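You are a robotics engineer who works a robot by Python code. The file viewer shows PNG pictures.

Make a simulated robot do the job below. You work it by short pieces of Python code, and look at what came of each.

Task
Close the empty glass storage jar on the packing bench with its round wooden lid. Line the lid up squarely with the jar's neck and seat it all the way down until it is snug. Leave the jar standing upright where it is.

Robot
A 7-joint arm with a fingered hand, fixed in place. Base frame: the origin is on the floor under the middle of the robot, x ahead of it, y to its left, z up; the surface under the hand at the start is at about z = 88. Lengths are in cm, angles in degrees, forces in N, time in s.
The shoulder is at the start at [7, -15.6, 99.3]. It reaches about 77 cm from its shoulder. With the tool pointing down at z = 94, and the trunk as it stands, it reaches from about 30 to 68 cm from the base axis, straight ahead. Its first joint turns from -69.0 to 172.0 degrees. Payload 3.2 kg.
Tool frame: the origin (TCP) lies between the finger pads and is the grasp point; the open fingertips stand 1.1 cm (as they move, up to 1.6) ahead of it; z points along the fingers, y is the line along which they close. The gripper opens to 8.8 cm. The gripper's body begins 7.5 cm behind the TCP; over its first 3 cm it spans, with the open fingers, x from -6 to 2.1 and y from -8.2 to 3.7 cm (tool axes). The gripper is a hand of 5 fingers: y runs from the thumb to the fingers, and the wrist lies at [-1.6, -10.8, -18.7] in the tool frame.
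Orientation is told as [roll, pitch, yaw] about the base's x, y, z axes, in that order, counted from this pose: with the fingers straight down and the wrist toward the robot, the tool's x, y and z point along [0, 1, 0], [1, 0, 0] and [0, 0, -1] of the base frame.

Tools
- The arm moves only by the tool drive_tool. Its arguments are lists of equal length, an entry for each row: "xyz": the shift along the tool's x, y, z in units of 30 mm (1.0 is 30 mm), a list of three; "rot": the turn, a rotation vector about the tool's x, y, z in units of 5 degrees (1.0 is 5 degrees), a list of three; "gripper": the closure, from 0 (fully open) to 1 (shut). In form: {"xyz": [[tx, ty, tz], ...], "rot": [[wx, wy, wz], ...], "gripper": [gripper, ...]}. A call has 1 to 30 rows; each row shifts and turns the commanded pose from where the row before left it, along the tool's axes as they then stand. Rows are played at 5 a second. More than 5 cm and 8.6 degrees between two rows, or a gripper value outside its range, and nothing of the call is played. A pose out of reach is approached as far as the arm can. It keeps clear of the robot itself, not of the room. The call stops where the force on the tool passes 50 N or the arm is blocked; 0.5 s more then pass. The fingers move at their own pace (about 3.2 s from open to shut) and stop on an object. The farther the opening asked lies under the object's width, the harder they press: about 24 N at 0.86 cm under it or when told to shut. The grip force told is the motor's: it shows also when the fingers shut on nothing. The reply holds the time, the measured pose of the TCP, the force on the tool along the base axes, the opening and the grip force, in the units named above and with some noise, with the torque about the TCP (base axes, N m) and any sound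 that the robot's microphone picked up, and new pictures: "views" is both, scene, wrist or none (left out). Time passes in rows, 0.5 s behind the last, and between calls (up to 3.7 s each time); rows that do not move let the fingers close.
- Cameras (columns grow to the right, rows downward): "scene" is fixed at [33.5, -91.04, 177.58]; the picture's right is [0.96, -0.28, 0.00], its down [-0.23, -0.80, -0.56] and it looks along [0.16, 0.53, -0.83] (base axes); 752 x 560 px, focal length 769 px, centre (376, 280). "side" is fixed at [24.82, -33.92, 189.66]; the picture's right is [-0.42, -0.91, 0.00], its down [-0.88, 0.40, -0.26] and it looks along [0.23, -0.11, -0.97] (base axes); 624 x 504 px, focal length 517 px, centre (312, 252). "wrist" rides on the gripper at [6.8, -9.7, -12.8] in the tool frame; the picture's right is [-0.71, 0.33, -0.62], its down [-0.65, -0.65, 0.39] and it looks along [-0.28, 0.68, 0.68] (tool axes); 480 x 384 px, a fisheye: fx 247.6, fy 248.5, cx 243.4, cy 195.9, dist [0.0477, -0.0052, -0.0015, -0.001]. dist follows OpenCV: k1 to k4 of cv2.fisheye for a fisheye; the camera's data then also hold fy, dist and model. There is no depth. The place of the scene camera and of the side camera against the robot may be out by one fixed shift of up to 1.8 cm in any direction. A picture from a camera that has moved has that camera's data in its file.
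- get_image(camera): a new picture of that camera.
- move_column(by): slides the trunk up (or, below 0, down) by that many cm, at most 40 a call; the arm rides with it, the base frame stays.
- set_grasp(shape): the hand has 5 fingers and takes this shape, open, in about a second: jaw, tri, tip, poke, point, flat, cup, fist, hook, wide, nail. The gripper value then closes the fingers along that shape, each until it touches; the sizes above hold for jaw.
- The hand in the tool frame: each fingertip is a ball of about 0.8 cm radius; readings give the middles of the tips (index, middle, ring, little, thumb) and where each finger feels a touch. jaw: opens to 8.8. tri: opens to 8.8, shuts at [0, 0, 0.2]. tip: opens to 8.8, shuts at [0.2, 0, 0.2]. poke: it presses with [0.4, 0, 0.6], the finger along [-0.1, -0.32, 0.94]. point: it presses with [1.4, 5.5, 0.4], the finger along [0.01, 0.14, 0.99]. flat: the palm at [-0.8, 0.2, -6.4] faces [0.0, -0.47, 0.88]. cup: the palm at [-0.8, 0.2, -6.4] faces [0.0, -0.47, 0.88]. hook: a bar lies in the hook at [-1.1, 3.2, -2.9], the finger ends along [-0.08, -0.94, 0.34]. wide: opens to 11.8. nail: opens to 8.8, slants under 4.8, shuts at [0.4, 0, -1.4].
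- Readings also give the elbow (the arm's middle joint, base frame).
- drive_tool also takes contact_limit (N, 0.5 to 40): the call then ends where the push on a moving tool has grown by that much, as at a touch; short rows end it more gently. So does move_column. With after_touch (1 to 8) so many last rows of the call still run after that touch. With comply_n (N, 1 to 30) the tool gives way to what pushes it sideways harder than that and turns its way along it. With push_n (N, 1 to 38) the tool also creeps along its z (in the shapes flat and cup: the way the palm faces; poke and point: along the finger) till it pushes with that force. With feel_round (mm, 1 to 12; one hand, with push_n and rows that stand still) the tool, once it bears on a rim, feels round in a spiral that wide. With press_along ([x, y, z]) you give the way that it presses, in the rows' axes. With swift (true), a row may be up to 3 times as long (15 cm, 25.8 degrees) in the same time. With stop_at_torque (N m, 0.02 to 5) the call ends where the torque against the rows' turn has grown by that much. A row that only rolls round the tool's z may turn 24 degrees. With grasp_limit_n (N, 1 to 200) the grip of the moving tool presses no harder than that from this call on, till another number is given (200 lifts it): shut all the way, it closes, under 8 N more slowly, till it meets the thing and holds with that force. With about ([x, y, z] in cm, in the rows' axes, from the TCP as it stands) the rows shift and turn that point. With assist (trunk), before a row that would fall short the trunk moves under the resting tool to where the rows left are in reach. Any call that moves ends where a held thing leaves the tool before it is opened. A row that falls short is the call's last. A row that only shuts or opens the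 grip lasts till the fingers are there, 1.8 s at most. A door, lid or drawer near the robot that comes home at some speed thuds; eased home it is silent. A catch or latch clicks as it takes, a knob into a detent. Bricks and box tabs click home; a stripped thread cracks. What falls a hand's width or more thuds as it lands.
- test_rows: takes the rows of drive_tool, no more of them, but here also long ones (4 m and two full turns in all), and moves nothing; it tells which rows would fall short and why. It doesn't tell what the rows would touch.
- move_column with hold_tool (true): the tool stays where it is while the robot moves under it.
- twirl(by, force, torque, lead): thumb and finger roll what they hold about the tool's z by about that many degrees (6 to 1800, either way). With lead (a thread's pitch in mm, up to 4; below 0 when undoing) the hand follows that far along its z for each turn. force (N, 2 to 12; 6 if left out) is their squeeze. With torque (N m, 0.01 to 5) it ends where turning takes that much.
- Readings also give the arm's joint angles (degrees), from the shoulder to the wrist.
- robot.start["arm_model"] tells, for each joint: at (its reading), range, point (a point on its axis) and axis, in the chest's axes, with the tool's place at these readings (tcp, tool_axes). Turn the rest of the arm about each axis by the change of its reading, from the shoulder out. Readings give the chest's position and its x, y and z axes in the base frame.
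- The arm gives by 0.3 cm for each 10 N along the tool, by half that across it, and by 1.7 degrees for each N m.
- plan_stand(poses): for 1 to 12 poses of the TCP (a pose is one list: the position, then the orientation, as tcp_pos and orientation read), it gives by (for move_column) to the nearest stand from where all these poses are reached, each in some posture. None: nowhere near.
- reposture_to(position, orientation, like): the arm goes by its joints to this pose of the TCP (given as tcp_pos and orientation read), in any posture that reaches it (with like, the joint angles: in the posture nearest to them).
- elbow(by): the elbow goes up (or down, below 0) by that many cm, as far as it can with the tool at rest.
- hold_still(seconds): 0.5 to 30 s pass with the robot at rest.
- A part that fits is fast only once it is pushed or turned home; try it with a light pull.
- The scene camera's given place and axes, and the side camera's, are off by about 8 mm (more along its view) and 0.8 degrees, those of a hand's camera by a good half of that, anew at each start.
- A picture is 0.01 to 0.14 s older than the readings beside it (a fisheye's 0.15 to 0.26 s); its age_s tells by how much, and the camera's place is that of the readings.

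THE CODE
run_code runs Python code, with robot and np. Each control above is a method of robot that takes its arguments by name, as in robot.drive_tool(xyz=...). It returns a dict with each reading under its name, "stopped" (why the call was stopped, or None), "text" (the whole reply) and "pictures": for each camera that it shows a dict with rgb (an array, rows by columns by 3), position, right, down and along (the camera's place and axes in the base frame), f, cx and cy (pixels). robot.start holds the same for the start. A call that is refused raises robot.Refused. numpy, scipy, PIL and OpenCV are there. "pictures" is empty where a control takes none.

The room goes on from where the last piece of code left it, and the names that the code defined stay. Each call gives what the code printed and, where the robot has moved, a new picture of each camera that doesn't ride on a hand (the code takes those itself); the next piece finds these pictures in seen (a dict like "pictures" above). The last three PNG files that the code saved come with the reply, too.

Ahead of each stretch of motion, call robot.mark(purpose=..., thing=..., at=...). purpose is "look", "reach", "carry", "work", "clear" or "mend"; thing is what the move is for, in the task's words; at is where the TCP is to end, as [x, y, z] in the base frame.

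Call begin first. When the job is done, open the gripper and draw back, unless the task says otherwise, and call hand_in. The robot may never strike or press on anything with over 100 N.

Request:
begin()

```text
The code runs in /workdir/runs/start0.
t: 0.0
tcp_pos: [31.62, -44.38, 123.07]
orientation: [0.0, 0.1, 0.1]
wrist_force: [-0.2, 0.7, 0.0]
torque: [0.0, 0.01, 0.02]
gripper_width: 8.82
grasp_force: 0.0
shape: jaw
fingertips: [[0.89, 5.02, -0.08], [-1.01, 5.22, 0.28], [-2.85, 5.14, -0.08], [-4.66, 4.66, -2.06], [-0.01, -5.28, 0.17]]
joint angles: [156.7, 13.5, -102.1, 38.3, -105.7, 114.9, 121.5]
elbow: [15.8, -24.12, 121.15]
trunk travel left (down, up): [-61.9, 22.1]
chest position: [0.06, -0.11, 99.36]
chest axes: [[1.0, 0.0004, -0.0001], [-0.0004, 1.0, 0.0017], [0.0001, -0.0017, 1.0]]
at 0 s; pictures: scene, side
```

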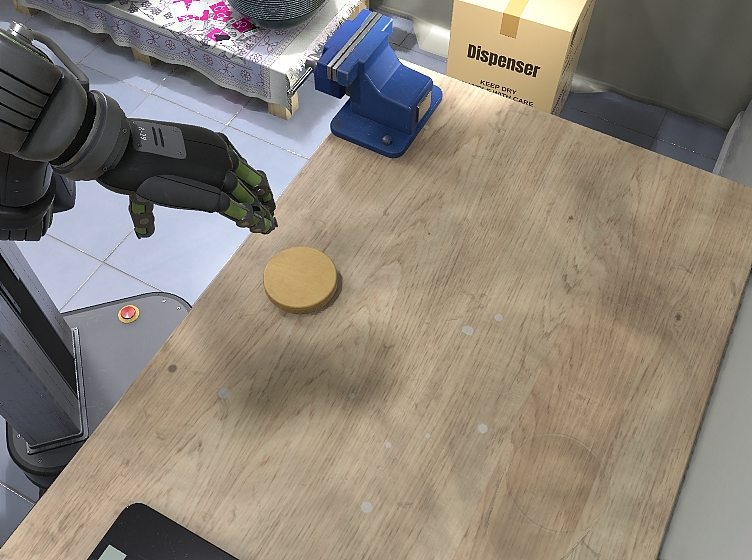

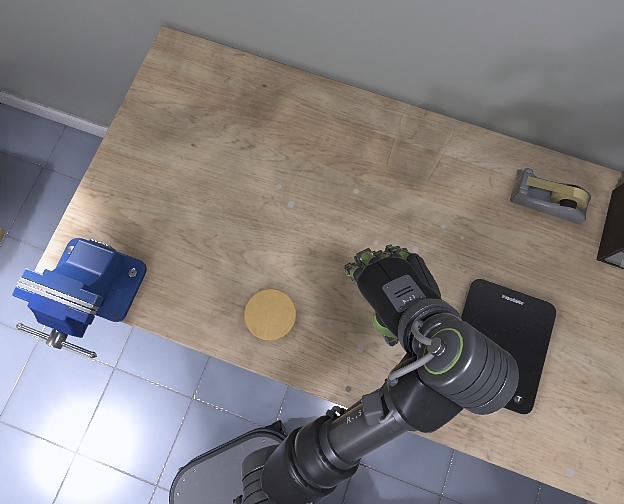

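```python
from PIL import Image
import cv2
print(robot.start.keys())
P=robot.start['pictures']
for k,v in P.items():
    print(k,{a:b for a,b in v.items() if a!='rgb'})
print(robot.start['arm_model'])
def crop(img,box,s,name,enh=False):
    a=np.array(img)[box[1]:box[3],box[0]:box[2]]
    if enh:
        a=a.astype(float); lo=np.percentile(a,0.5,axis=(0,1)); hi=np.percentile(a,99.5,axis=(0,1)); a=np.clip((a-lo)/(hi-lo)*255,0,255)
    a=cv2.resize(a.astype(np.uint8),None,fx=s,fy=s,interpolation=cv2.INTER_CUBIC)
    Image.fromarray(a).save(name)
crop(P['scene']['rgb'],(450,380,660,560),5,'a.png',True)
crop(P['side']['rgb'],(350,80,490,220),7,'b.png',True)
r=robot.get_image(camera='wrist'); print(r.keys())
w=r['pictures']['wrist']; print({a:b for a,b in w.items() if a!='rgb'})
crop(w['rgb'],(0,0,480,384),2,'c.png')
```

```text
dict_keys(['stopped', 'text', 't', 'tcp_pos', 'orientation', 'wrist_force', 'torque', 'gripper_width', 'grasp_force', 'shape', 'fingertips', 'joint angles', 'elbow', 'trunk travel left (down, up)', 'chest position', 'chest axes', 'pictures', 'arm_model'])
scene {'position': array([ 33.5 , -91.04, 177.58]), 'right': array([ 0.9596, -0.2813,  0.    ]), 'down': array([-0.2339, -0.798 , -0.5555]), 'along': array([ 0.1563,  0.533 , -0.8315]), 'f': 769.3, 'cx': 376.0, 'cy': 280.0, 'age_s': 0.041}
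wrist {'position': array([ 21.9 , -37.53, 135.78]), 'right': array([ 0.3309, -0.707 ,  0.625 ]), 'down': array([-0.6554, -0.6487, -0.3867]), 'along': array([ 0.6789, -0.2818, -0.6781]), 'f': 247.6, 'cx': 243.4, 'cy': 195.9, 'fy': 248.5, 'dist': array([ 0.0477, -0.0052, -0.0015, -0.001 ]), 'model': 'fisheye', 'age_s': 0.186}
side {'position': array([ 24.82, -33.92, 189.66]), 'right': array([-0.4179, -0.9085,  0.    ]), 'down': array([-0.8777,  0.4038, -0.2582]), 'along': array([ 0.2345, -0.1079, -0.9661]), 'f': 516.7, 'cx': 312.0, 'cy': 252.0, 'age_s': 0.038}
{'at': [156.73, 13.49, -102.14, 38.33, -105.71, 114.86, 121.5], 'range': [[-66.0, 170.0], [-23.0, 147.0], [-147.0, 147.0], [2.0, 144.0], [-164.0, 164.0], [-115.0, 115.0], [-172.0, 172.0]], 'point': [[6.99, -8.84, 0.04], [6.99, -15.4, 0.05], [9.85, -17.13, 6.72], [15.74, -23.83, 21.91], [18.25, -29.61, 29.78], [20.83, -45.48, 42.61], [24.14, -45.49, 38.22]], 'axis': [[0.0, -1.0, 0.0017], [0.9187, -0.0007, -0.395], [0.3841, -0.2317, 0.8937], [0.8788, -0.2053, -0.4309], [0.1256, -0.7715, 0.6237], [0.6812, 0.5241, 0.5112], [0.6016, -0.0029, -0.7988]], 'slides': [False, False, False, False, False, False, False], 'tcp': [31.6, -43.92, 23.92], 'tool_axes': [[0.0002, 1.0, -0.0034], [1.0, -0.0002, -0.0003], [-0.0003, -0.0034, -1.0]]}
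dict_keys(['stopped', 'text', 'taken', 'pictures'])
{'position': array([ 21.9 , -37.53, 135.78]), 'right': array([ 0.3309, -0.707 ,  0.625 ]), 'down': array([-0.6554, -0.6487, -0.3867]), 'along': array([ 0.6789, -0.2818, -0.6781]), 'f': 247.6, 'cx': 243.4, 'cy': 195.9, 'fy': 248.5, 'dist': array([ 0.0477, -0.0052, -0.0015, -0.001 ]), 'model': 'fisheye', 'age_s': 0.186}
at 0 s; pictures: a.png, b.png, c.png
```

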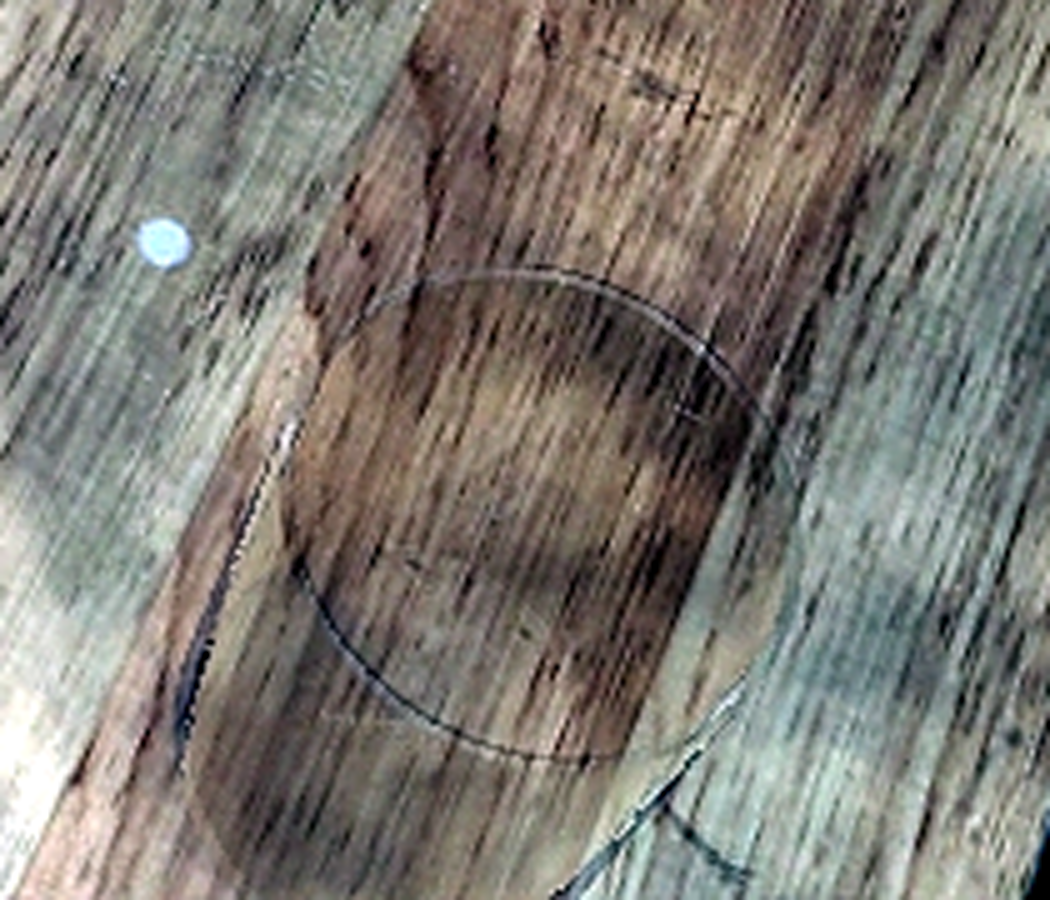

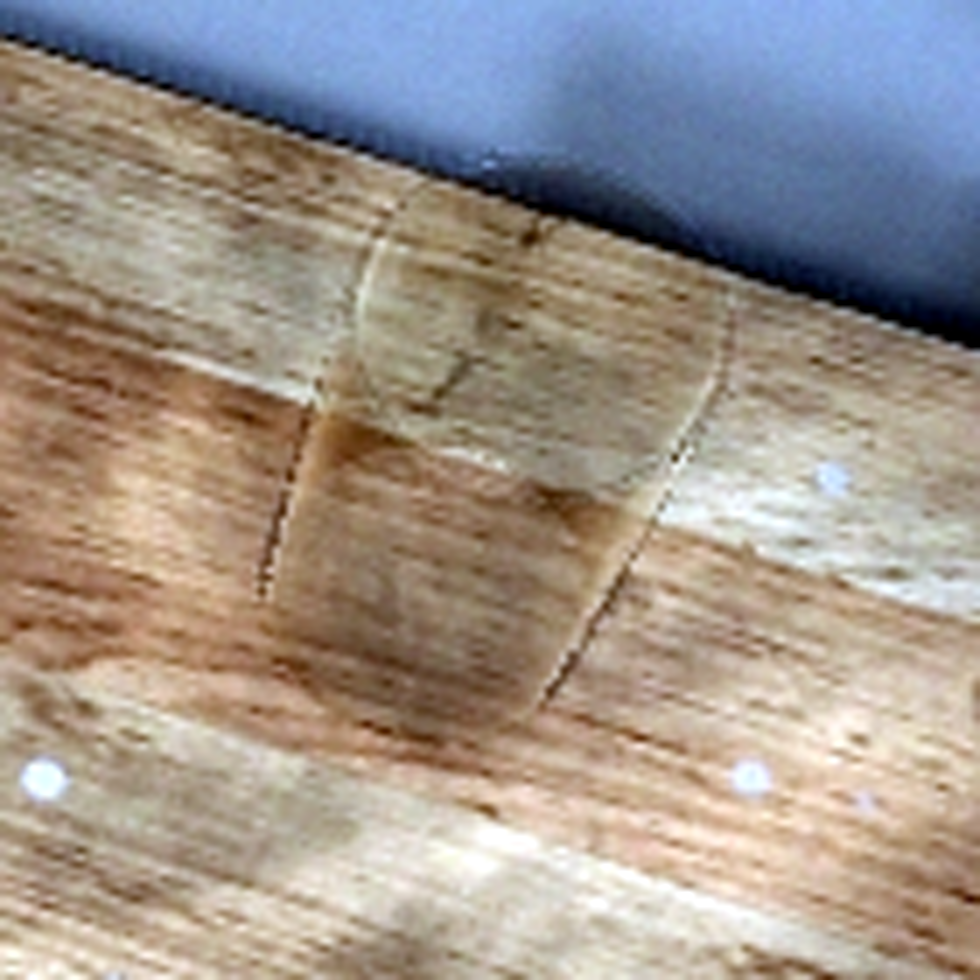

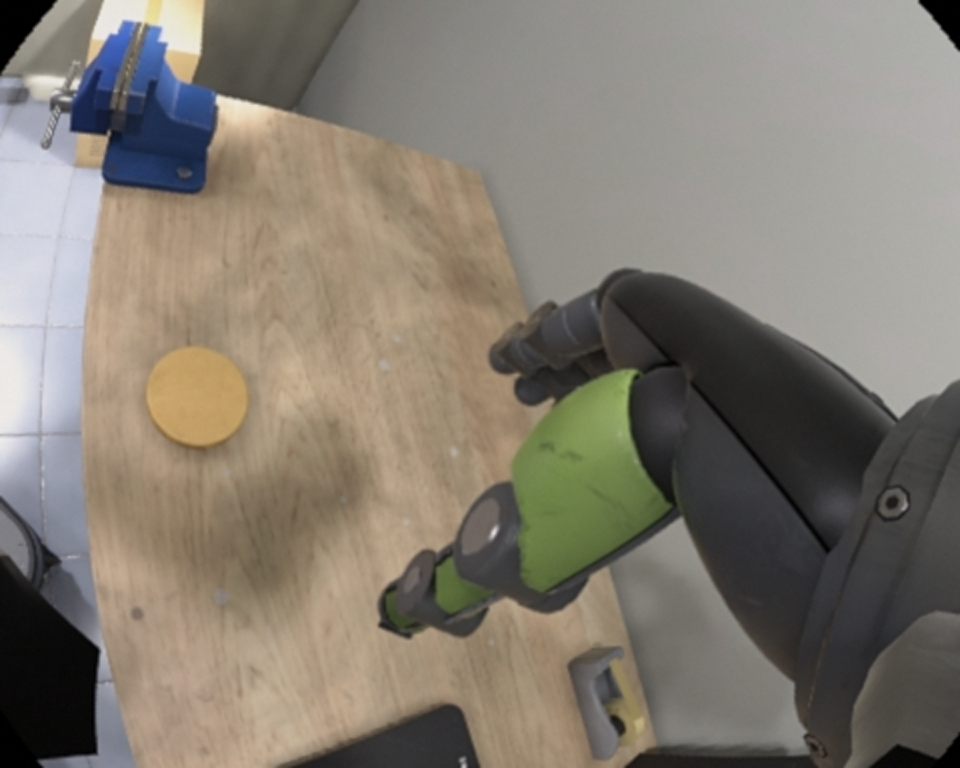

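```python
from scipy.spatial.transform import Rotation as Rot
from scipy.optimize import least_squares
def avg(cam,n=8):
    L=[robot.get_image(camera=cam)['pictures'][cam] for i in range(n)]
    c=dict(L[-1]); c['rgb']=np.mean([l['rgb'].astype(float) for l in L],axis=0); return c
C0={k:avg(k) for k in ['scene','side','wrist']}
def CR(c): return np.array([c['right'],c['down'],c['along']])
def proj(c,X):
    X=np.atleast_2d(X); p=(X-c['position'])@CR(c).T
    if c.get('model')=='fisheye':
        r=np.hypot(p[:,0],p[:,1]); th=np.arctan2(r,p[:,2]); k=c['dist']
        td=th*(1+k[0]*th**2+k[1]*th**4+k[2]*th**6+k[3]*th**8)
        return np.c_[c['cx']+c['f']*td*p[:,0]/r,c['cy']+c['fy']*td*p[:,1]/r]
    return np.c_[c['cx']+c['f']*p[:,0]/p[:,2],c['cy']+c['f']*p[:,1]/p[:,2]]
def ray(c,uv):
    u,v=uv
    if c.get('model')=='fisheye':
        x=(u-c['cx'])/c['f'];y=(v-c['cy'])/c['fy'];td=np.hypot(x,y);th=td;k=c['dist']
        for i in range(30): th=td/(1+k[0]*th**2+k[1]*th**4+k[2]*th**6+k[3]*th**8)
        d=np.array([x/td*np.sin(th),y/td*np.sin(th),np.cos(th)])
    else: d=np.array([(u-c['cx'])/c['f'],(v-c['cy'])/c['f'],1])
    d=d@CR(c); return d/np.linalg.norm(d)
def onz(c,uv,z):
    d=ray(c,uv); return c['position']+d*(z-c['position'][2])/d[2]
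def tri(obs):
    A=np.zeros((3,3));b=np.zeros(3)
    for c,uv in obs:
        d=ray(c,uv);M=np.eye(3)-np.outer(d,d);A+=M;b+=M@c['position']
    X=np.linalg.solve(A,b)
    return X,[np.round(proj(c,X)[0]-uv,1) for c,uv in obs]
S,D,W=C0['scene'],C0['side'],C0['wrist']
print(np.abs(S['rgb']-P['scene']['rgb']).mean())
print('rim',tri([(S,(557.5,482.2)),(D,(427.5,126))]))
print('lid',tri([(S,(300,277)),(D,(270,314))]),tri([(S,(300,277)),(D,(270,314)),(W,(98.3,198))]))
print('spot',tri([(S,(468,330)),(D,(290.5,204.5))]),tri([(S,(482.5,428.5)),(D,(356,191))]))
crop(S['rgb'],(250,230,360,330),9,'a.png')
crop(D['rgb'],(230,275,310,355),10,'b.png')
crop(W['rgb'],(60,160,140,240),10,'c.png')
```

```text
0.6600937183383991
rim (array([ 57.53837501, -72.04375126, 105.51983724]), [array([ 3.3, -1.6]), array([0.9, 1.7])])
lid (array([ 40.39862778, -32.56425257,  91.735604  ]), [array([ 3. , -1.4]), array([1.2, 2. ])]) (array([ 40.52656863, -31.66064753,  91.03983833]), [array([ 2.8, -4. ]), array([-3.1,  3.9]), array([4.3, 4.9])])
spot (array([ 59.91656487, -45.36735872,  89.19638595]), [array([ 2.3, -1.2]), array([0.8, 1.5])]) (array([ 56.88625184, -58.94416782,  89.19264101]), [array([ 3. , -1.5]), array([1. , 1.7])])
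at 0 s; pictures: a.png, b.png, c.png
```

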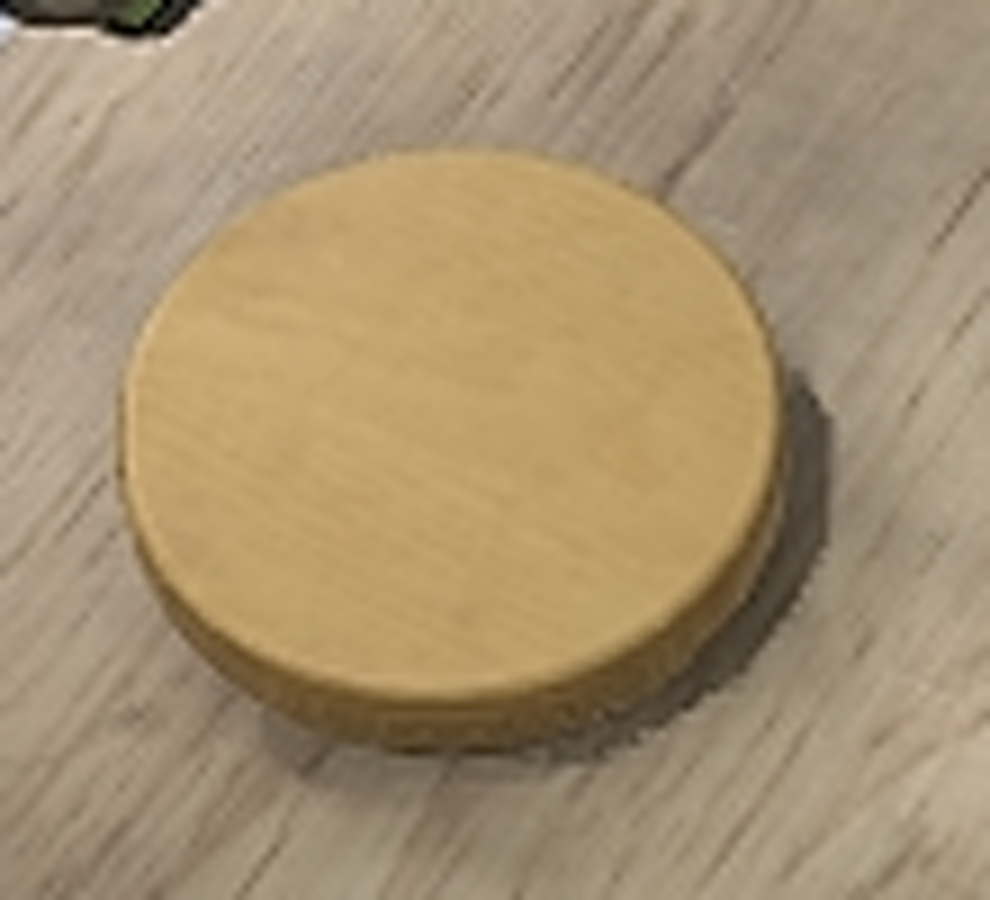

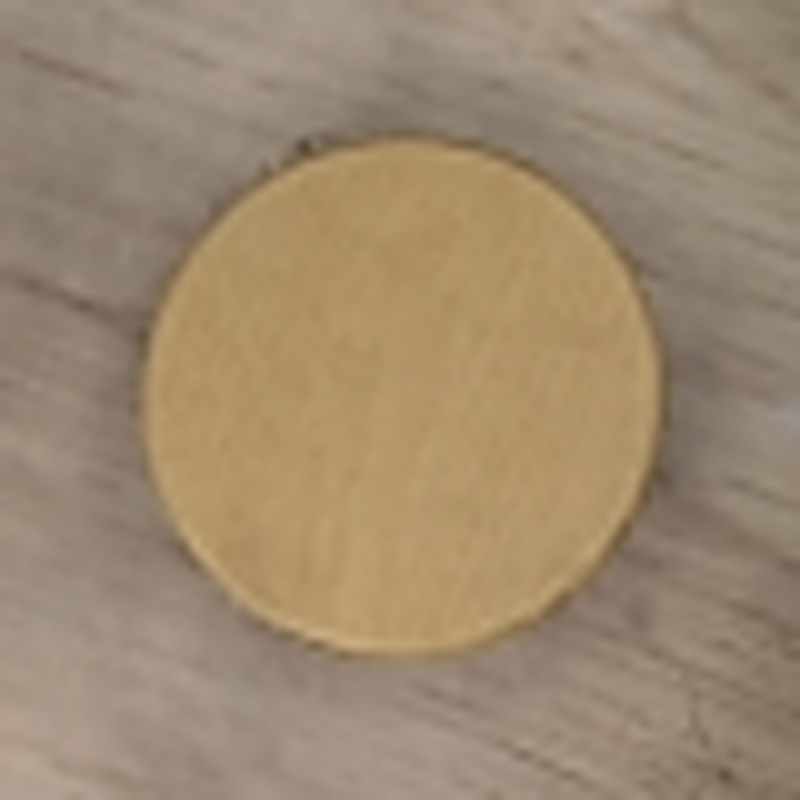

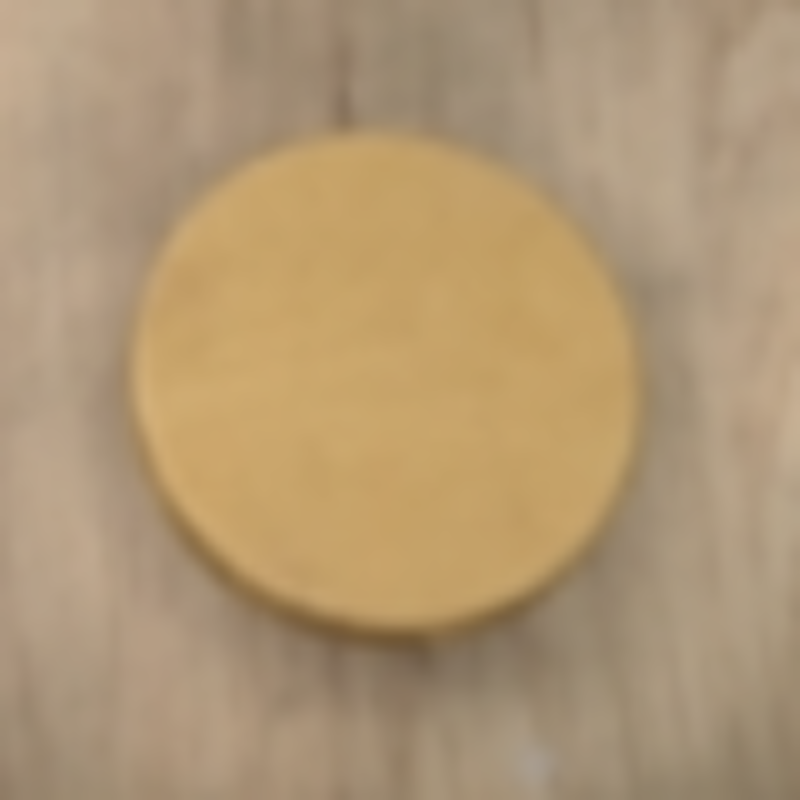

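```python
def ortho(c,z,x0=25,x1=85,y0=-95,y1=0,s=8):
    xs=np.arange(x1,x0,-1/s); ys=np.arange(y1,y0,-1/s)
    Y,X=np.meshgrid(ys,xs); pts=np.c_[X.ravel(),Y.ravel(),np.full(X.size,z)]
    uv=proj(c,pts).astype(np.float32).reshape(X.shape+(2,))
    return cv2.remap(np.asarray(c['rgb'],np.float32),uv[...,0],uv[...,1],cv2.INTER_CUBIC).clip(0,255),uv
for c,n,z in [(S,'a',89.2),(D,'b',89.2),(W,'c',88)]:
    Image.fromarray(ortho(c,z,s=10)[0].astype(np.uint8)).save(n+'.png')
for p in [[57.5,-72,106,0,0,-45],[55,-68,106,0,0,-55],[51,-64,106,0,0,-55],[40,-31,90,0,0,0]]:
    print(p,robot.plan_stand(poses=[p])['text'])
```

```text
[57.5, -72, 106, 0, 0, -45] by: None
[55, -68, 106, 0, 0, -55] by: None
[51, -64, 106, 0, 0, -55] by: None
[40, -31, 90, 0, 0, 0] by: 0.0
at 0 s; pictures: scene, side, a.png, b.png, c.png
```

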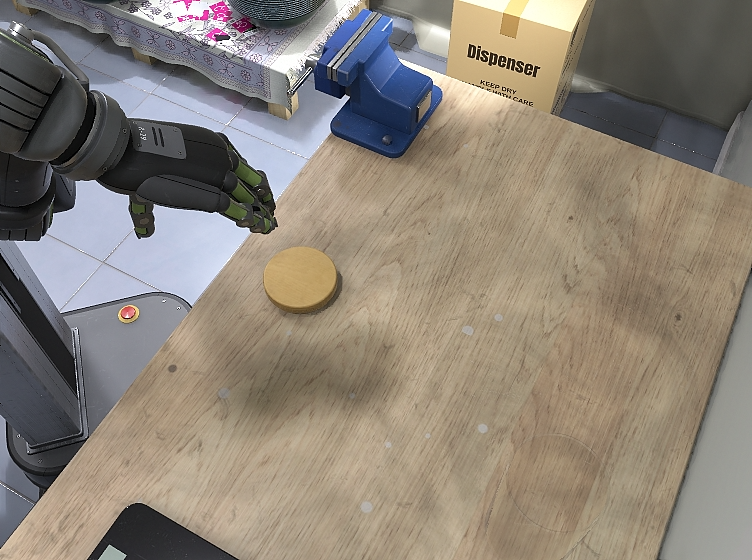

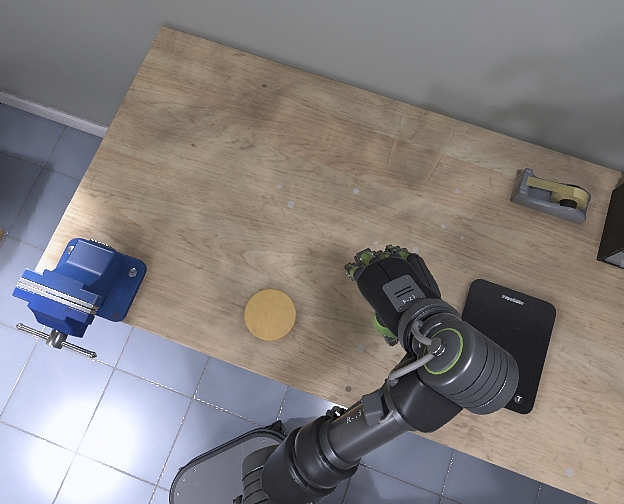

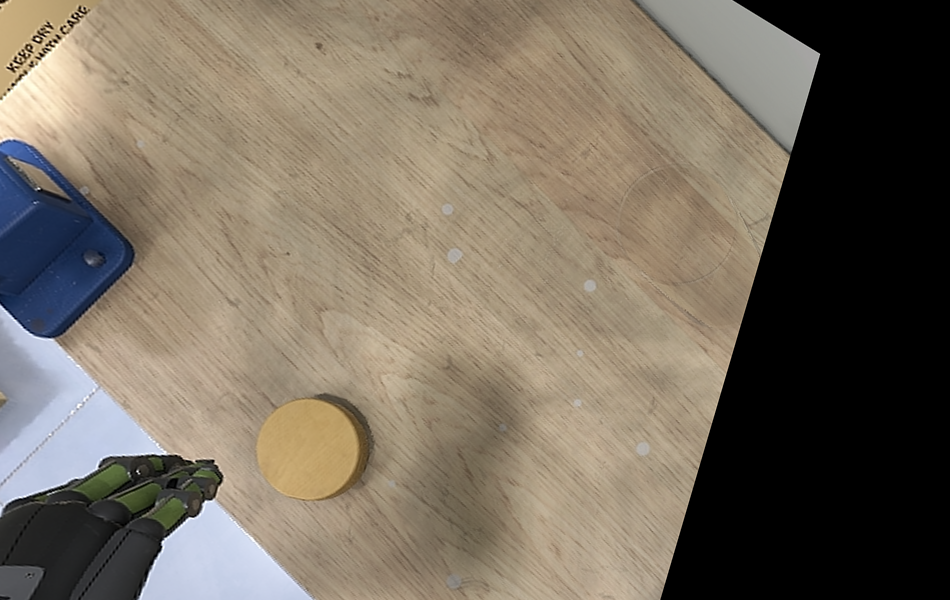

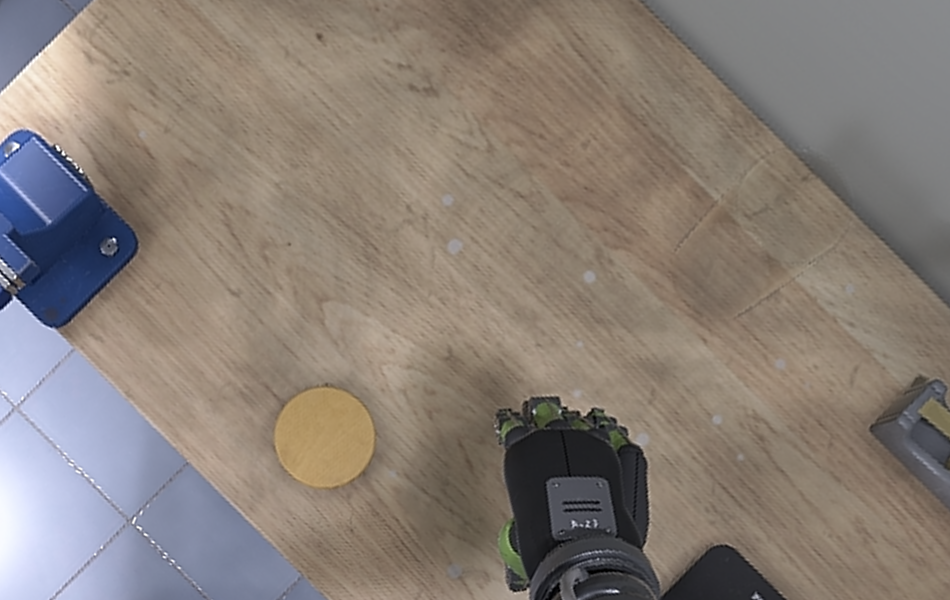

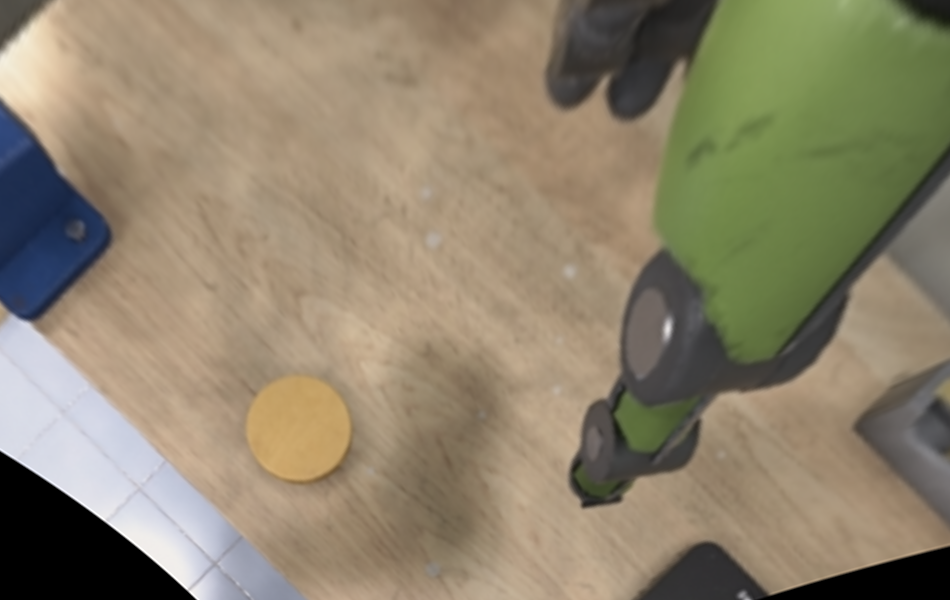

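```python
R0=np.array([[0,1,0],[1,0,0],[0,0,-1.]]).T
def o2R(o): return Rot.from_euler('xyz',o,degrees=True).as_matrix()@R0
def R2o(R): return Rot.from_matrix(R@R0.T).as_euler('xyz',degrees=True)
WR=np.array([-1.6,-10.8,-18.7]); SH=np.array([7.05,-15.55,99.36])
def sideR(theta,az,phi=0):
    # lean theta about the closing line (index low), phi levels thumb-index line, az: heading wrist->TCP
    R=R0@Rot.from_euler('y',-theta,degrees=True).as_matrix()@Rot.from_euler('z',phi,degrees=True).as_matrix()
    d=-R@WR; a=np.degrees(np.arctan2(d[1],d[0]))
    return Rot.from_euler('z',az-a,degrees=True).as_matrix()@R
def rows(poses,p,R):
    xyz=[];rot=[]
    for q,Q in poses:
        xyz.append((R.T@(np.array(q)-p)/3).tolist()); rot.append((Rot.from_matrix(R.T@Q).as_rotvec(degrees=True)/5).tolist()); p=np.array(q,float);R=Q
    return xyz,rot
st=robot.start; p0=np.array(st['tcp_pos']); Rs=o2R(st['orientation'])
az=-46.6; e=np.array([np.cos(np.radians(az)),np.sin(np.radians(az)),0])
Q=sideR(72,az); print(Q.round(2),R2o(Q),Q@WR)
for d in [53,54,54.5,55,55.4,57]:
    q=SH+e*d-Q@WR
    x,r_=rows([(q-e*10,Q),(q,Q)],p0,Rs)
    print(d,q.round(1),np.linalg.norm((q-SH)[:2]).round(1),robot.test_rows(xyz=x,rot=r_,gripper=[0,0])['text'],robot.plan_stand(poses=[list(q)+list(R2o(Q))])['text'])
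```

```text
[[-0.06  0.98  0.19]
 [ 0.3   0.2  -0.93]
 [-0.95  0.   -0.31]] [-72.          0.         11.4100036] [-14.0070756   14.81206714   7.30030822]
53 [ 57.5 -68.9  92.1] 73.4 every row is in reach
fingertips at the last pose, as now bent (base frame): [[62.3, -67.4, 91.3], [62.7, -68.4, 93.0], [62.6, -68.5, 94.8], [62.0, -67.4, 97.1], [52.3, -70.0, 92.1]] by: None
54 [ 58.2 -69.6  92.1] 74.4 every row is in reach
fingertips at the last pose, as now bent (base frame): [[63.0, -68.2, 91.3], [63.4, -69.1, 93.0], [63.3, -69.3, 94.8], [62.7, -68.1, 97.1], [53.0, -70.7, 92.1]] by: None
54.5 [ 58.5 -70.   92.1] 74.9 every row is in reach
fingertips at the last pose, as now bent (base frame): [[63.3, -68.5, 91.3], [63.7, -69.4, 93.0], [63.6, -69.6, 94.8], [63.0, -68.5, 97.1], [53.3, -71.1, 92.1]] by: None
55 [ 58.8 -70.3  92.1] 75.4 every row is in reach
fingertips at the last pose, as now bent (base frame): [[63.7, -68.9, 91.3], [64.1, -69.8, 93.0], [64.0, -70.0, 94.9], [63.3, -68.8, 97.1], [53.7, -71.5, 92.1]] by: None
55.4 [ 59.1 -70.6  92.1] 75.8 every row is in reach
fingertips at the last pose, as now bent (base frame): [[63.9, -69.2, 91.3], [64.3, -70.1, 93.0], [64.3, -70.3, 94.9], [63.6, -69.1, 97.1], [53.9, -71.8, 92.1]] by: None
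57 [ 60.2 -71.8  92.1] 77.4 would fall short: row 2 (row 2: the arm is stretched; short by 1.7 cm and 0.0 degrees; no clear posture reaches the last pose from here; with assist the robot looks for a place from which the rows are in reach)
fingertips at the last pose, as now bent (base frame): [[65.0, -70.4, 91.3], [65.4, -71.3, 93.0], [65.4, -71.5, 94.9], [64.7, -70.3, 97.1], [55.0, -72.9, 92.1]] by: None
at 0 s; pictures: scene, side
```

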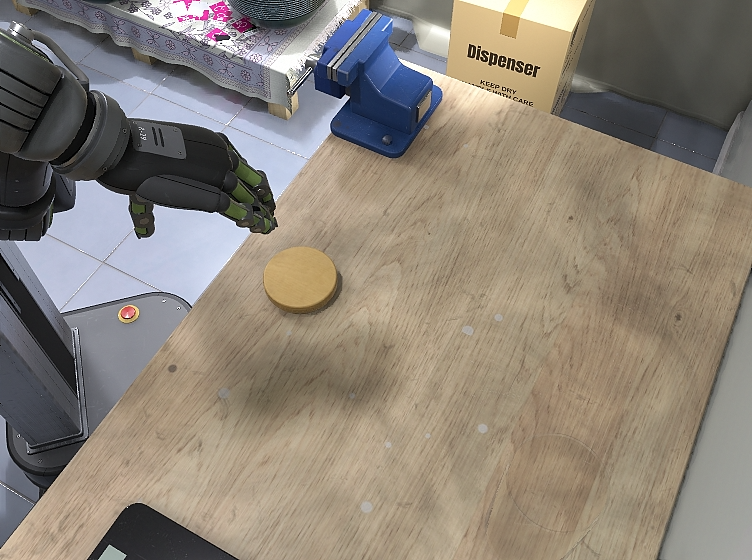

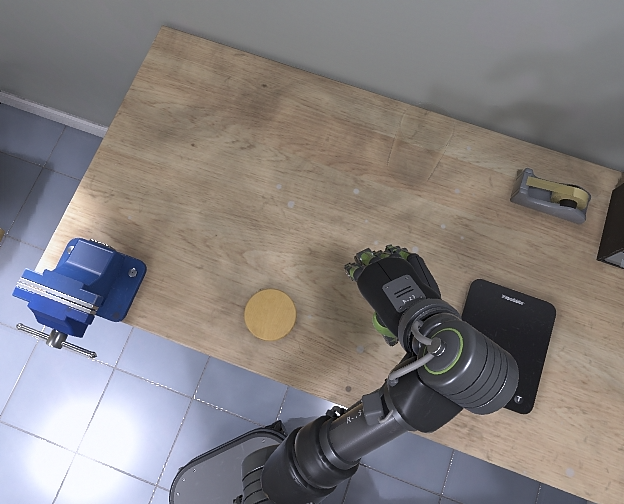

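```python
def hp(a,s1=1.2,s2=8):
    g=np.log(a.mean(2)+10).astype(np.float32); return cv2.GaussianBlur(g,(0,0),s1)-cv2.GaussianBlur(g,(0,0),s2)
def match(ca,za,cb,zb,s=6,half=18,sr=22,step=18,thr=0.6,s1=1.2,box=(10,100,-100,15)):
    A,ua=ortho(ca,za,*box,s=s);B,ub=ortho(cb,zb,*box,s=s)
    def wood(I,u,c):
        h,w=c['rgb'].shape[:2]
        r,g,b=I[...,0]+1,I[...,1]+1,I[...,2]+1
        m=(r>70)&(r/b>1.1)&(r/b<1.55)&(r/g>1.02)&(u[...,0]>3)&(u[...,0]<w-4)&(u[...,1]>3)&(u[...,1]<h-4)
        m=cv2.morphologyEx(m.astype(np.uint8),cv2.MORPH_CLOSE,np.ones((13,13),np.uint8))
        return cv2.erode(m,np.ones((15,15),np.uint8))
    ma,mb=wood(A,ua,ca),wood(B,ub,cb); a,b=hp(A,s1),hp(B,s1); out=[]
    for i in range(half+sr,a.shape[0]-half-sr-1,step):
        for j in range(half+sr,a.shape[1]-half-sr-1,step):
            if ma[i-half:i+half+1,j-half:j+half+1].min()==0: continue
            m=cv2.matchTemplate(b[i-half-sr:i+half+sr+1,j-half-sr:j+half+sr+1],a[i-half:i+half+1,j-half:j+half+1],cv2.TM_CCOEFF_NORMED)
            _,mx,_,(x,y)=cv2.minMaxLoc(m)
            if mx<thr or min(x,y)<1 or max(x,y)>2*sr-1: continue
            ii,jj=i+y-sr,j+x-sr
            if mb[ii-half:ii+half+1,jj-half:jj+half+1].min()==0: continue
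            g=np.array([m[y,x+1]-m[y,x-1],m[y+1,x]-m[y-1,x]])/2
            hxy=(m[y+1,x+1]+m[y-1,x-1]-m[y+1,x-1]-m[y-1,x+1])/4
            H=np.array([[m[y,x+1]+m[y,x-1]-2*mx,hxy],[hxy,m[y+1,x]+m[y-1,x]-2*mx]])
            dd=-np.linalg.solve(H,g)
            if np.abs(dd).max()>1.2: continue
            q=np.array([cv2.getRectSubPix(np.ascontiguousarray(ub[...,k]),(1,1),(float(jj+dd[0]),float(ii+dd[1])))[0,0] for k in (0,1)])
            out.append(np.r_[ua[i,j],q,mx])
    return np.array(out)
mSD=match(S,89.2,D,89.2); mSW=match(S,89.2,W,88,s1=2,thr=.65); mDW=match(D,89.2,W,88,s1=2,thr=.65)
print(len(mSD),len(mSW),len(mDW))
def adj(c,v):
    c=dict(c); M=CR(c); c['position']=c['position']+v[:3]@M
    M=Rot.from_rotvec(v[3:6],degrees=True).as_matrix().T@M
    c['right'],c['down'],c['along']=M; return c
def onzv(c,uv,z):
    u,v=np.asarray(uv,float).T
    if c.get('model')=='fisheye':
        x=(u-c['cx'])/c['f'];y=(v-c['cy'])/c['fy'];td=np.hypot(x,y);th=td;k=c['dist']
        for i in range(15): th=td/(1+k[0]*th**2+k[1]*th**4+k[2]*th**6+k[3]*th**8)
        d=np.c_[x/td*np.sin(th),y/td*np.sin(th),np.cos(th)]
    else: d=np.c_[(u-c['cx'])/c['f'],(v-c['cy'])/c['f'],np.ones(len(u))]
    d=d@CR(c); return c['position']+d*((z-c['position'][2])/d[:,2])[:,None]
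pairs=[(S,0,D,1,mSD,.3),(S,0,W,2,mSW,.5),(D,1,W,2,mDW,.5)]
extra=[]
def res(v):
    z=v[18]; out=[]
    for ca,ia,cb,ib,m,sg in pairs:
        X=onzv(adj(ca,v[6*ia:6*ia+6]),m[:,:2],z); out.append(((proj(adj(cb,v[6*ib:6*ib+6]),X)-m[:,2:4])/sg).ravel())
    for c,i,X,uv,sg in extra: out.append((proj(adj(c,v[6*i:6*i+6]),X)[0]-uv)/sg)
    sh=v[19:22]
    out+= [(v[0:3]-CR(S)@sh)/[.5,.5,.8],v[3:6]/.5,(v[6:9]-CR(D)@sh)/[.5,.5,.8],v[9:12]/.5,v[12:15]/.3,v[15:18]/.3,[(z-88)/.5],sh/.9]
    return np.concatenate(out)
v0=np.zeros(22);v0[18]=88
sol=least_squares(res,v0,loss='soft_l1',f_scale=1.5); V=sol.x; print(V.round(2), np.median(np.abs(sol.fun)))
S1,D1,W1=adj(S,V[:6]),adj(D,V[6:12]),adj(W,V[12:18])
print('rim',tri([(S1,(557.5,482.2)),(D1,(427.5,126))]))
print('lid',tri([(S1,(299.7,276.6)),(D1,(269.7,314.2)),(W1,(98.2,197.5))]))
A,_=ortho(S1,V[18],10,100,-100,15,s=8);B,_=ortho(D1,V[18],10,100,-100,15,s=8)
Image.fromarray(np.clip(128+1500*(hp(A,1.3)-hp(B,1)),0,255).astype(np.uint8)).save('a.png')
crop(S['rgb'],(470,415,630,560),7,'b.png',True)
crop(D['rgb'],(375,85,475,195),9,'c.png',True)
```

```text
261 255 227
[-6.200e-01 -1.220e+00  1.470e+00 -9.000e-02  6.200e-01 -1.200e-01
 -1.440e+00  1.200e+00 -1.200e-01  1.100e-01 -2.000e-01  8.000e-02
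  1.600e-01  2.000e-02 -2.000e-02 -3.500e-01 -2.300e-01 -1.600e-01
  8.779e+01 -2.500e-01  1.630e+00 -2.600e-01] 0.10672427668916384
rim (array([ 58.0379874 , -70.42545325, 104.4931783 ]), [array([-0.2,  0.2]), array([-0. , -0.1])])
lid (array([ 40.95994883, -30.33912637,  89.86264486]), [array([-0.2,  0.3]), array([0., 0.]), array([ 0.1, -0.3])])
at 0 s; pictures: a.png, b.png, c.png
```

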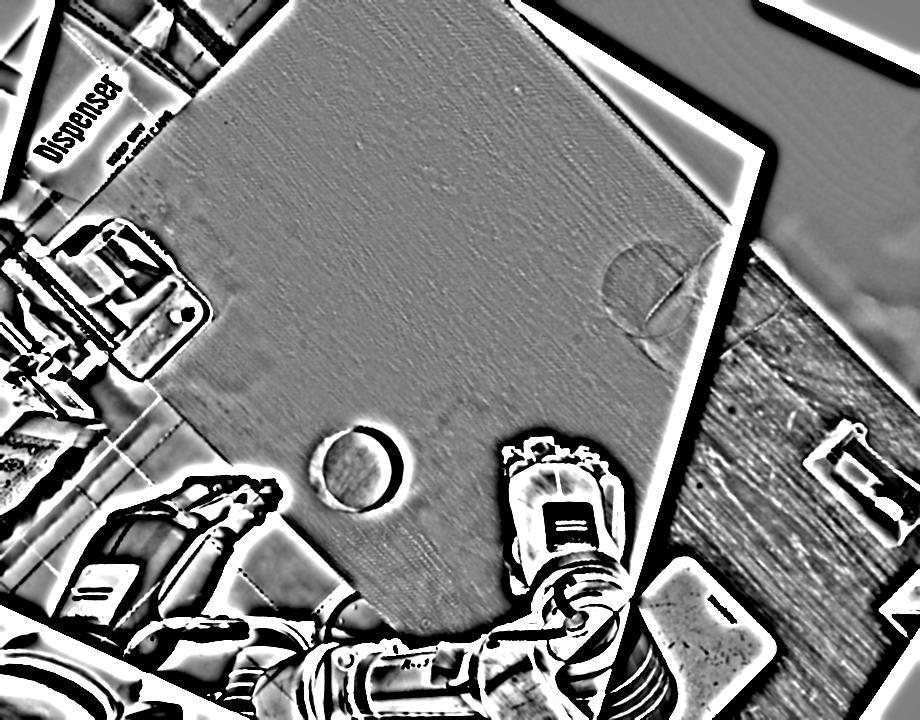

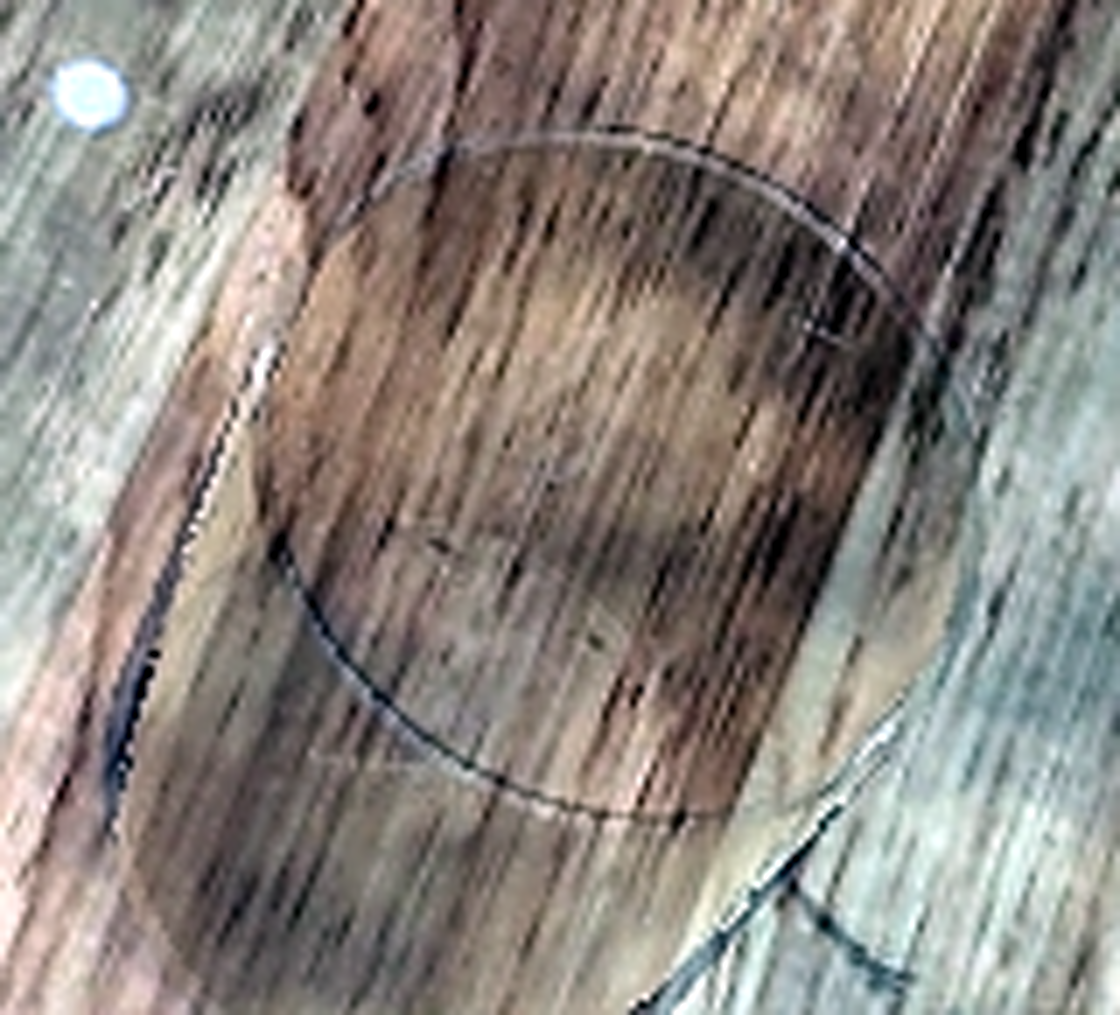

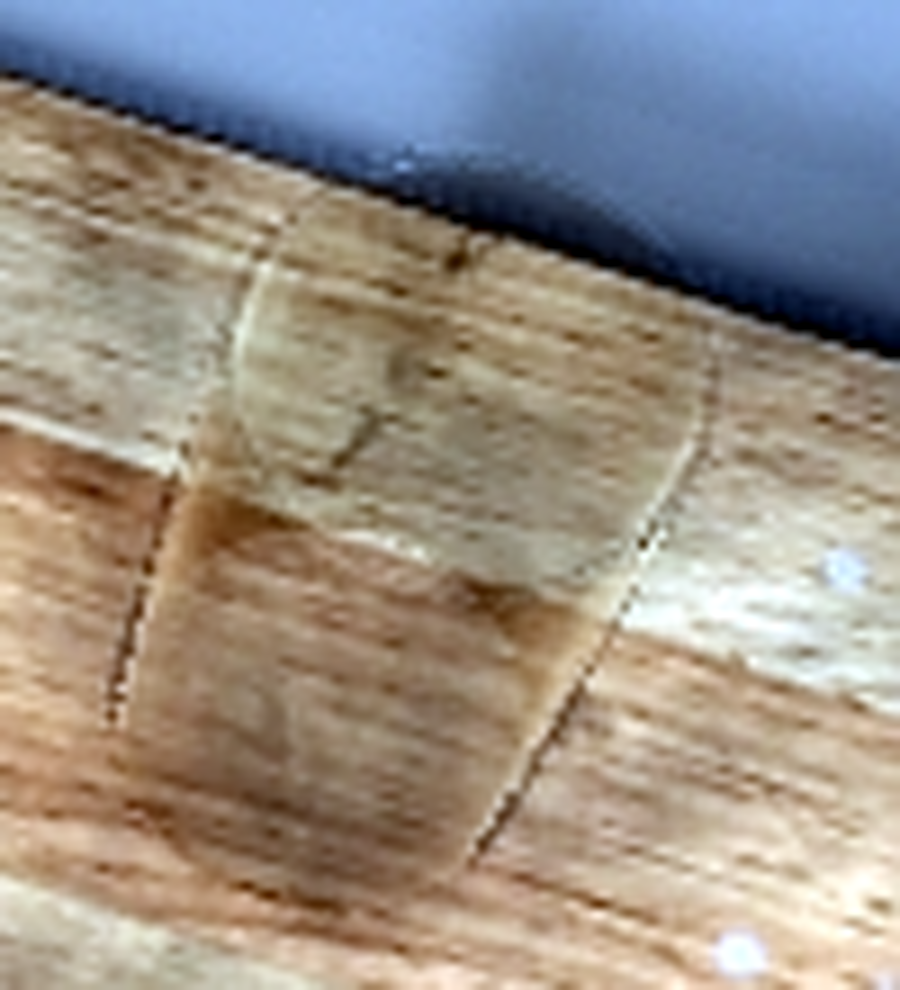

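```python
def unc(pts,o,s): return (np.array(pts,float)+.5)/s-.5+o
rimS=unc([(400,177),(450,153),(520,137),(600,133),(700,155),(780,196),(850,250),(930,340),(972,440),(975,580),(945,660),(740,808),(680,820),(600,815),(520,790),(440,745),(380,700),(320,620),(280,545),(255,450),(295,300),(345,220)],(470,415),7)
rimD=unc([(290,215),(262,262),(238,330),(235,400),(260,460),(716,330),(708,420),(680,490),(640,550),(400,155),(480,160),(560,178),(640,228)],(375,85),9)
silS=[unc([(262,365),(200,510),(150,650),(108,780)],(470,415),7),unc([(890,745),(800,855),(720,935),(640,1005)],(470,415),7)]
silD=[unc([(178,470),(147,580),(112,712)],(375,85),9),unc([(655,535),(575,690),(478,860)],(375,85),9)]
def fitjar(S1,D1):
    def f(v):
        o=[np.linalg.norm(onzv(c,u,v[2])[:,:2]-v[:2],axis=1)-v[3] for c,u in [(S1,rimS),(D1,rimD)]]
        for c,sil in [(S1,silS),(D1,silD)]:
            for uv in np.vstack(sil):
                d=ray(c,uv)[:2];d/=np.linalg.norm(d);w=v[:2]-c['position'][:2]
                o.append([abs(d[0]*w[1]-d[1]*w[0])-v[4]])
        return np.concatenate(o)
    s=least_squares(f,[58,-70,104.5,4.8,4.9]); return s
s=fitjar(S1,D1); print(s.x.round(2),s.fun.round(2)); JAR=s.x
def circ(c,r,z=None,n=90):
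    t=np.linspace(0,2*np.pi,n); return np.c_[c[0]+r*np.cos(t),c[1]+r*np.sin(t),np.full(n,c[2] if z is None else z)]
def over(c,box,s,curves,name,enh=False):
    crop(c['rgb'],box,s,name,enh); a=np.array(Image.open(name))
    cols=[(255,0,0),(0,255,0),(0,0,255),(255,0,255),(0,255,255),(255,255,0)]
    for k,X in enumerate(curves):
        for u in (proj(c,X)-box[:2]+.5)*s-.5: cv2.circle(a,(int(round(u[0])),int(round(u[1]))),1 if len(X)>10 else 3,cols[k%6],-1)
    Image.fromarray(a).save(name); return a
def lidcont(c,uv,rad,s=8):
    x0,y0=int(uv[0]-rad),int(uv[1]-rad)
    a=cv2.resize(np.asarray(c['rgb'],np.float32)[y0:y0+2*rad,x0:x0+2*rad],None,fx=s,fy=s,interpolation=cv2.INTER_CUBIC)
    sat=(a[...,0]-a[...,2])/(a[...,0]+1); n=len(sat); t=(np.median(sat[n//2-20:n//2+20,n//2-20:n//2+20])+np.median(sat[:10]))/2
    cs,_=cv2.findContours((sat>t).astype(np.uint8),cv2.RETR_EXTERNAL,cv2.CHAIN_APPROX_NONE)
    return unc(max(cs,key=len)[::12,0],(x0,y0),s)
lc=[lidcont(S,(300,280),44),lidcont(D,(270,314),34),lidcont(W,(98,198),34)]
def silres(c,u,v):
    return np.min([np.linalg.norm(onzv(c,u,z)[:,:2]-v[:2],axis=1) for z in np.linspace(v[2],v[2]-v[4],9)],axis=0)-v[3]
s=least_squares(lambda v:np.concatenate([silres(c,u,v) for c,u in zip([S1,D1,W1],lc)]),[41,-30.3,90,4.95,1.4],loss='soft_l1',f_scale=.05);LID=s.x;print(LID.round(2),s.fun.std())
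cur=[circ(LID,LID[3]),circ(LID,LID[3],LID[2]-LID[4]),circ(LID,4.6,V[18])]
over(S1,(250,230,360,330),9,cur,'a.png')
cur=[circ(JAR,JAR[3]),circ(JAR,JAR[4],V[18])]
over(S1,(470,415,630,560),7,cur,'b.png',True);over(D1,(375,85,475,195),9,cur,'c.png',True)
print('edge',onzv(S1,[(330,135),(250,230),(192,307),(100,425),(20,520)],V[18]).round(1))
```

```text
[ 58.12 -70.35 104.58   4.88   4.84] [ 0.03  0.02 -0.02  0.   -0.01 -0.04 -0.04  0.08  0.1   0.06  0.01 -0.1
 -0.04 -0.03 -0.05 -0.06  0.   -0.02  0.04  0.13 -0.03  0.04  0.05 -0.1
 -0.12 -0.01 -0.05  0.19 -0.04 -0.02  0.24  0.11 -0.14 -0.11 -0.08  0.07
  0.06 -0.09 -0.32  0.1   0.14  0.01 -0.22  0.19  0.1  -0.06 -0.01  0.06
 -0.04]
[ 41.05 -30.38  90.05   5.1    1.41] 0.0456541854011524
edge [[ 52.1  -3.8  87.8]
 [ 36.2 -18.9  87.8]
 [ 26.  -29.7  87.8]
 [ 12.4 -43.5  87.8]
 [  2.5 -52.8  87.8]]
at 0 s; pictures: a.png, b.png, c.png
```

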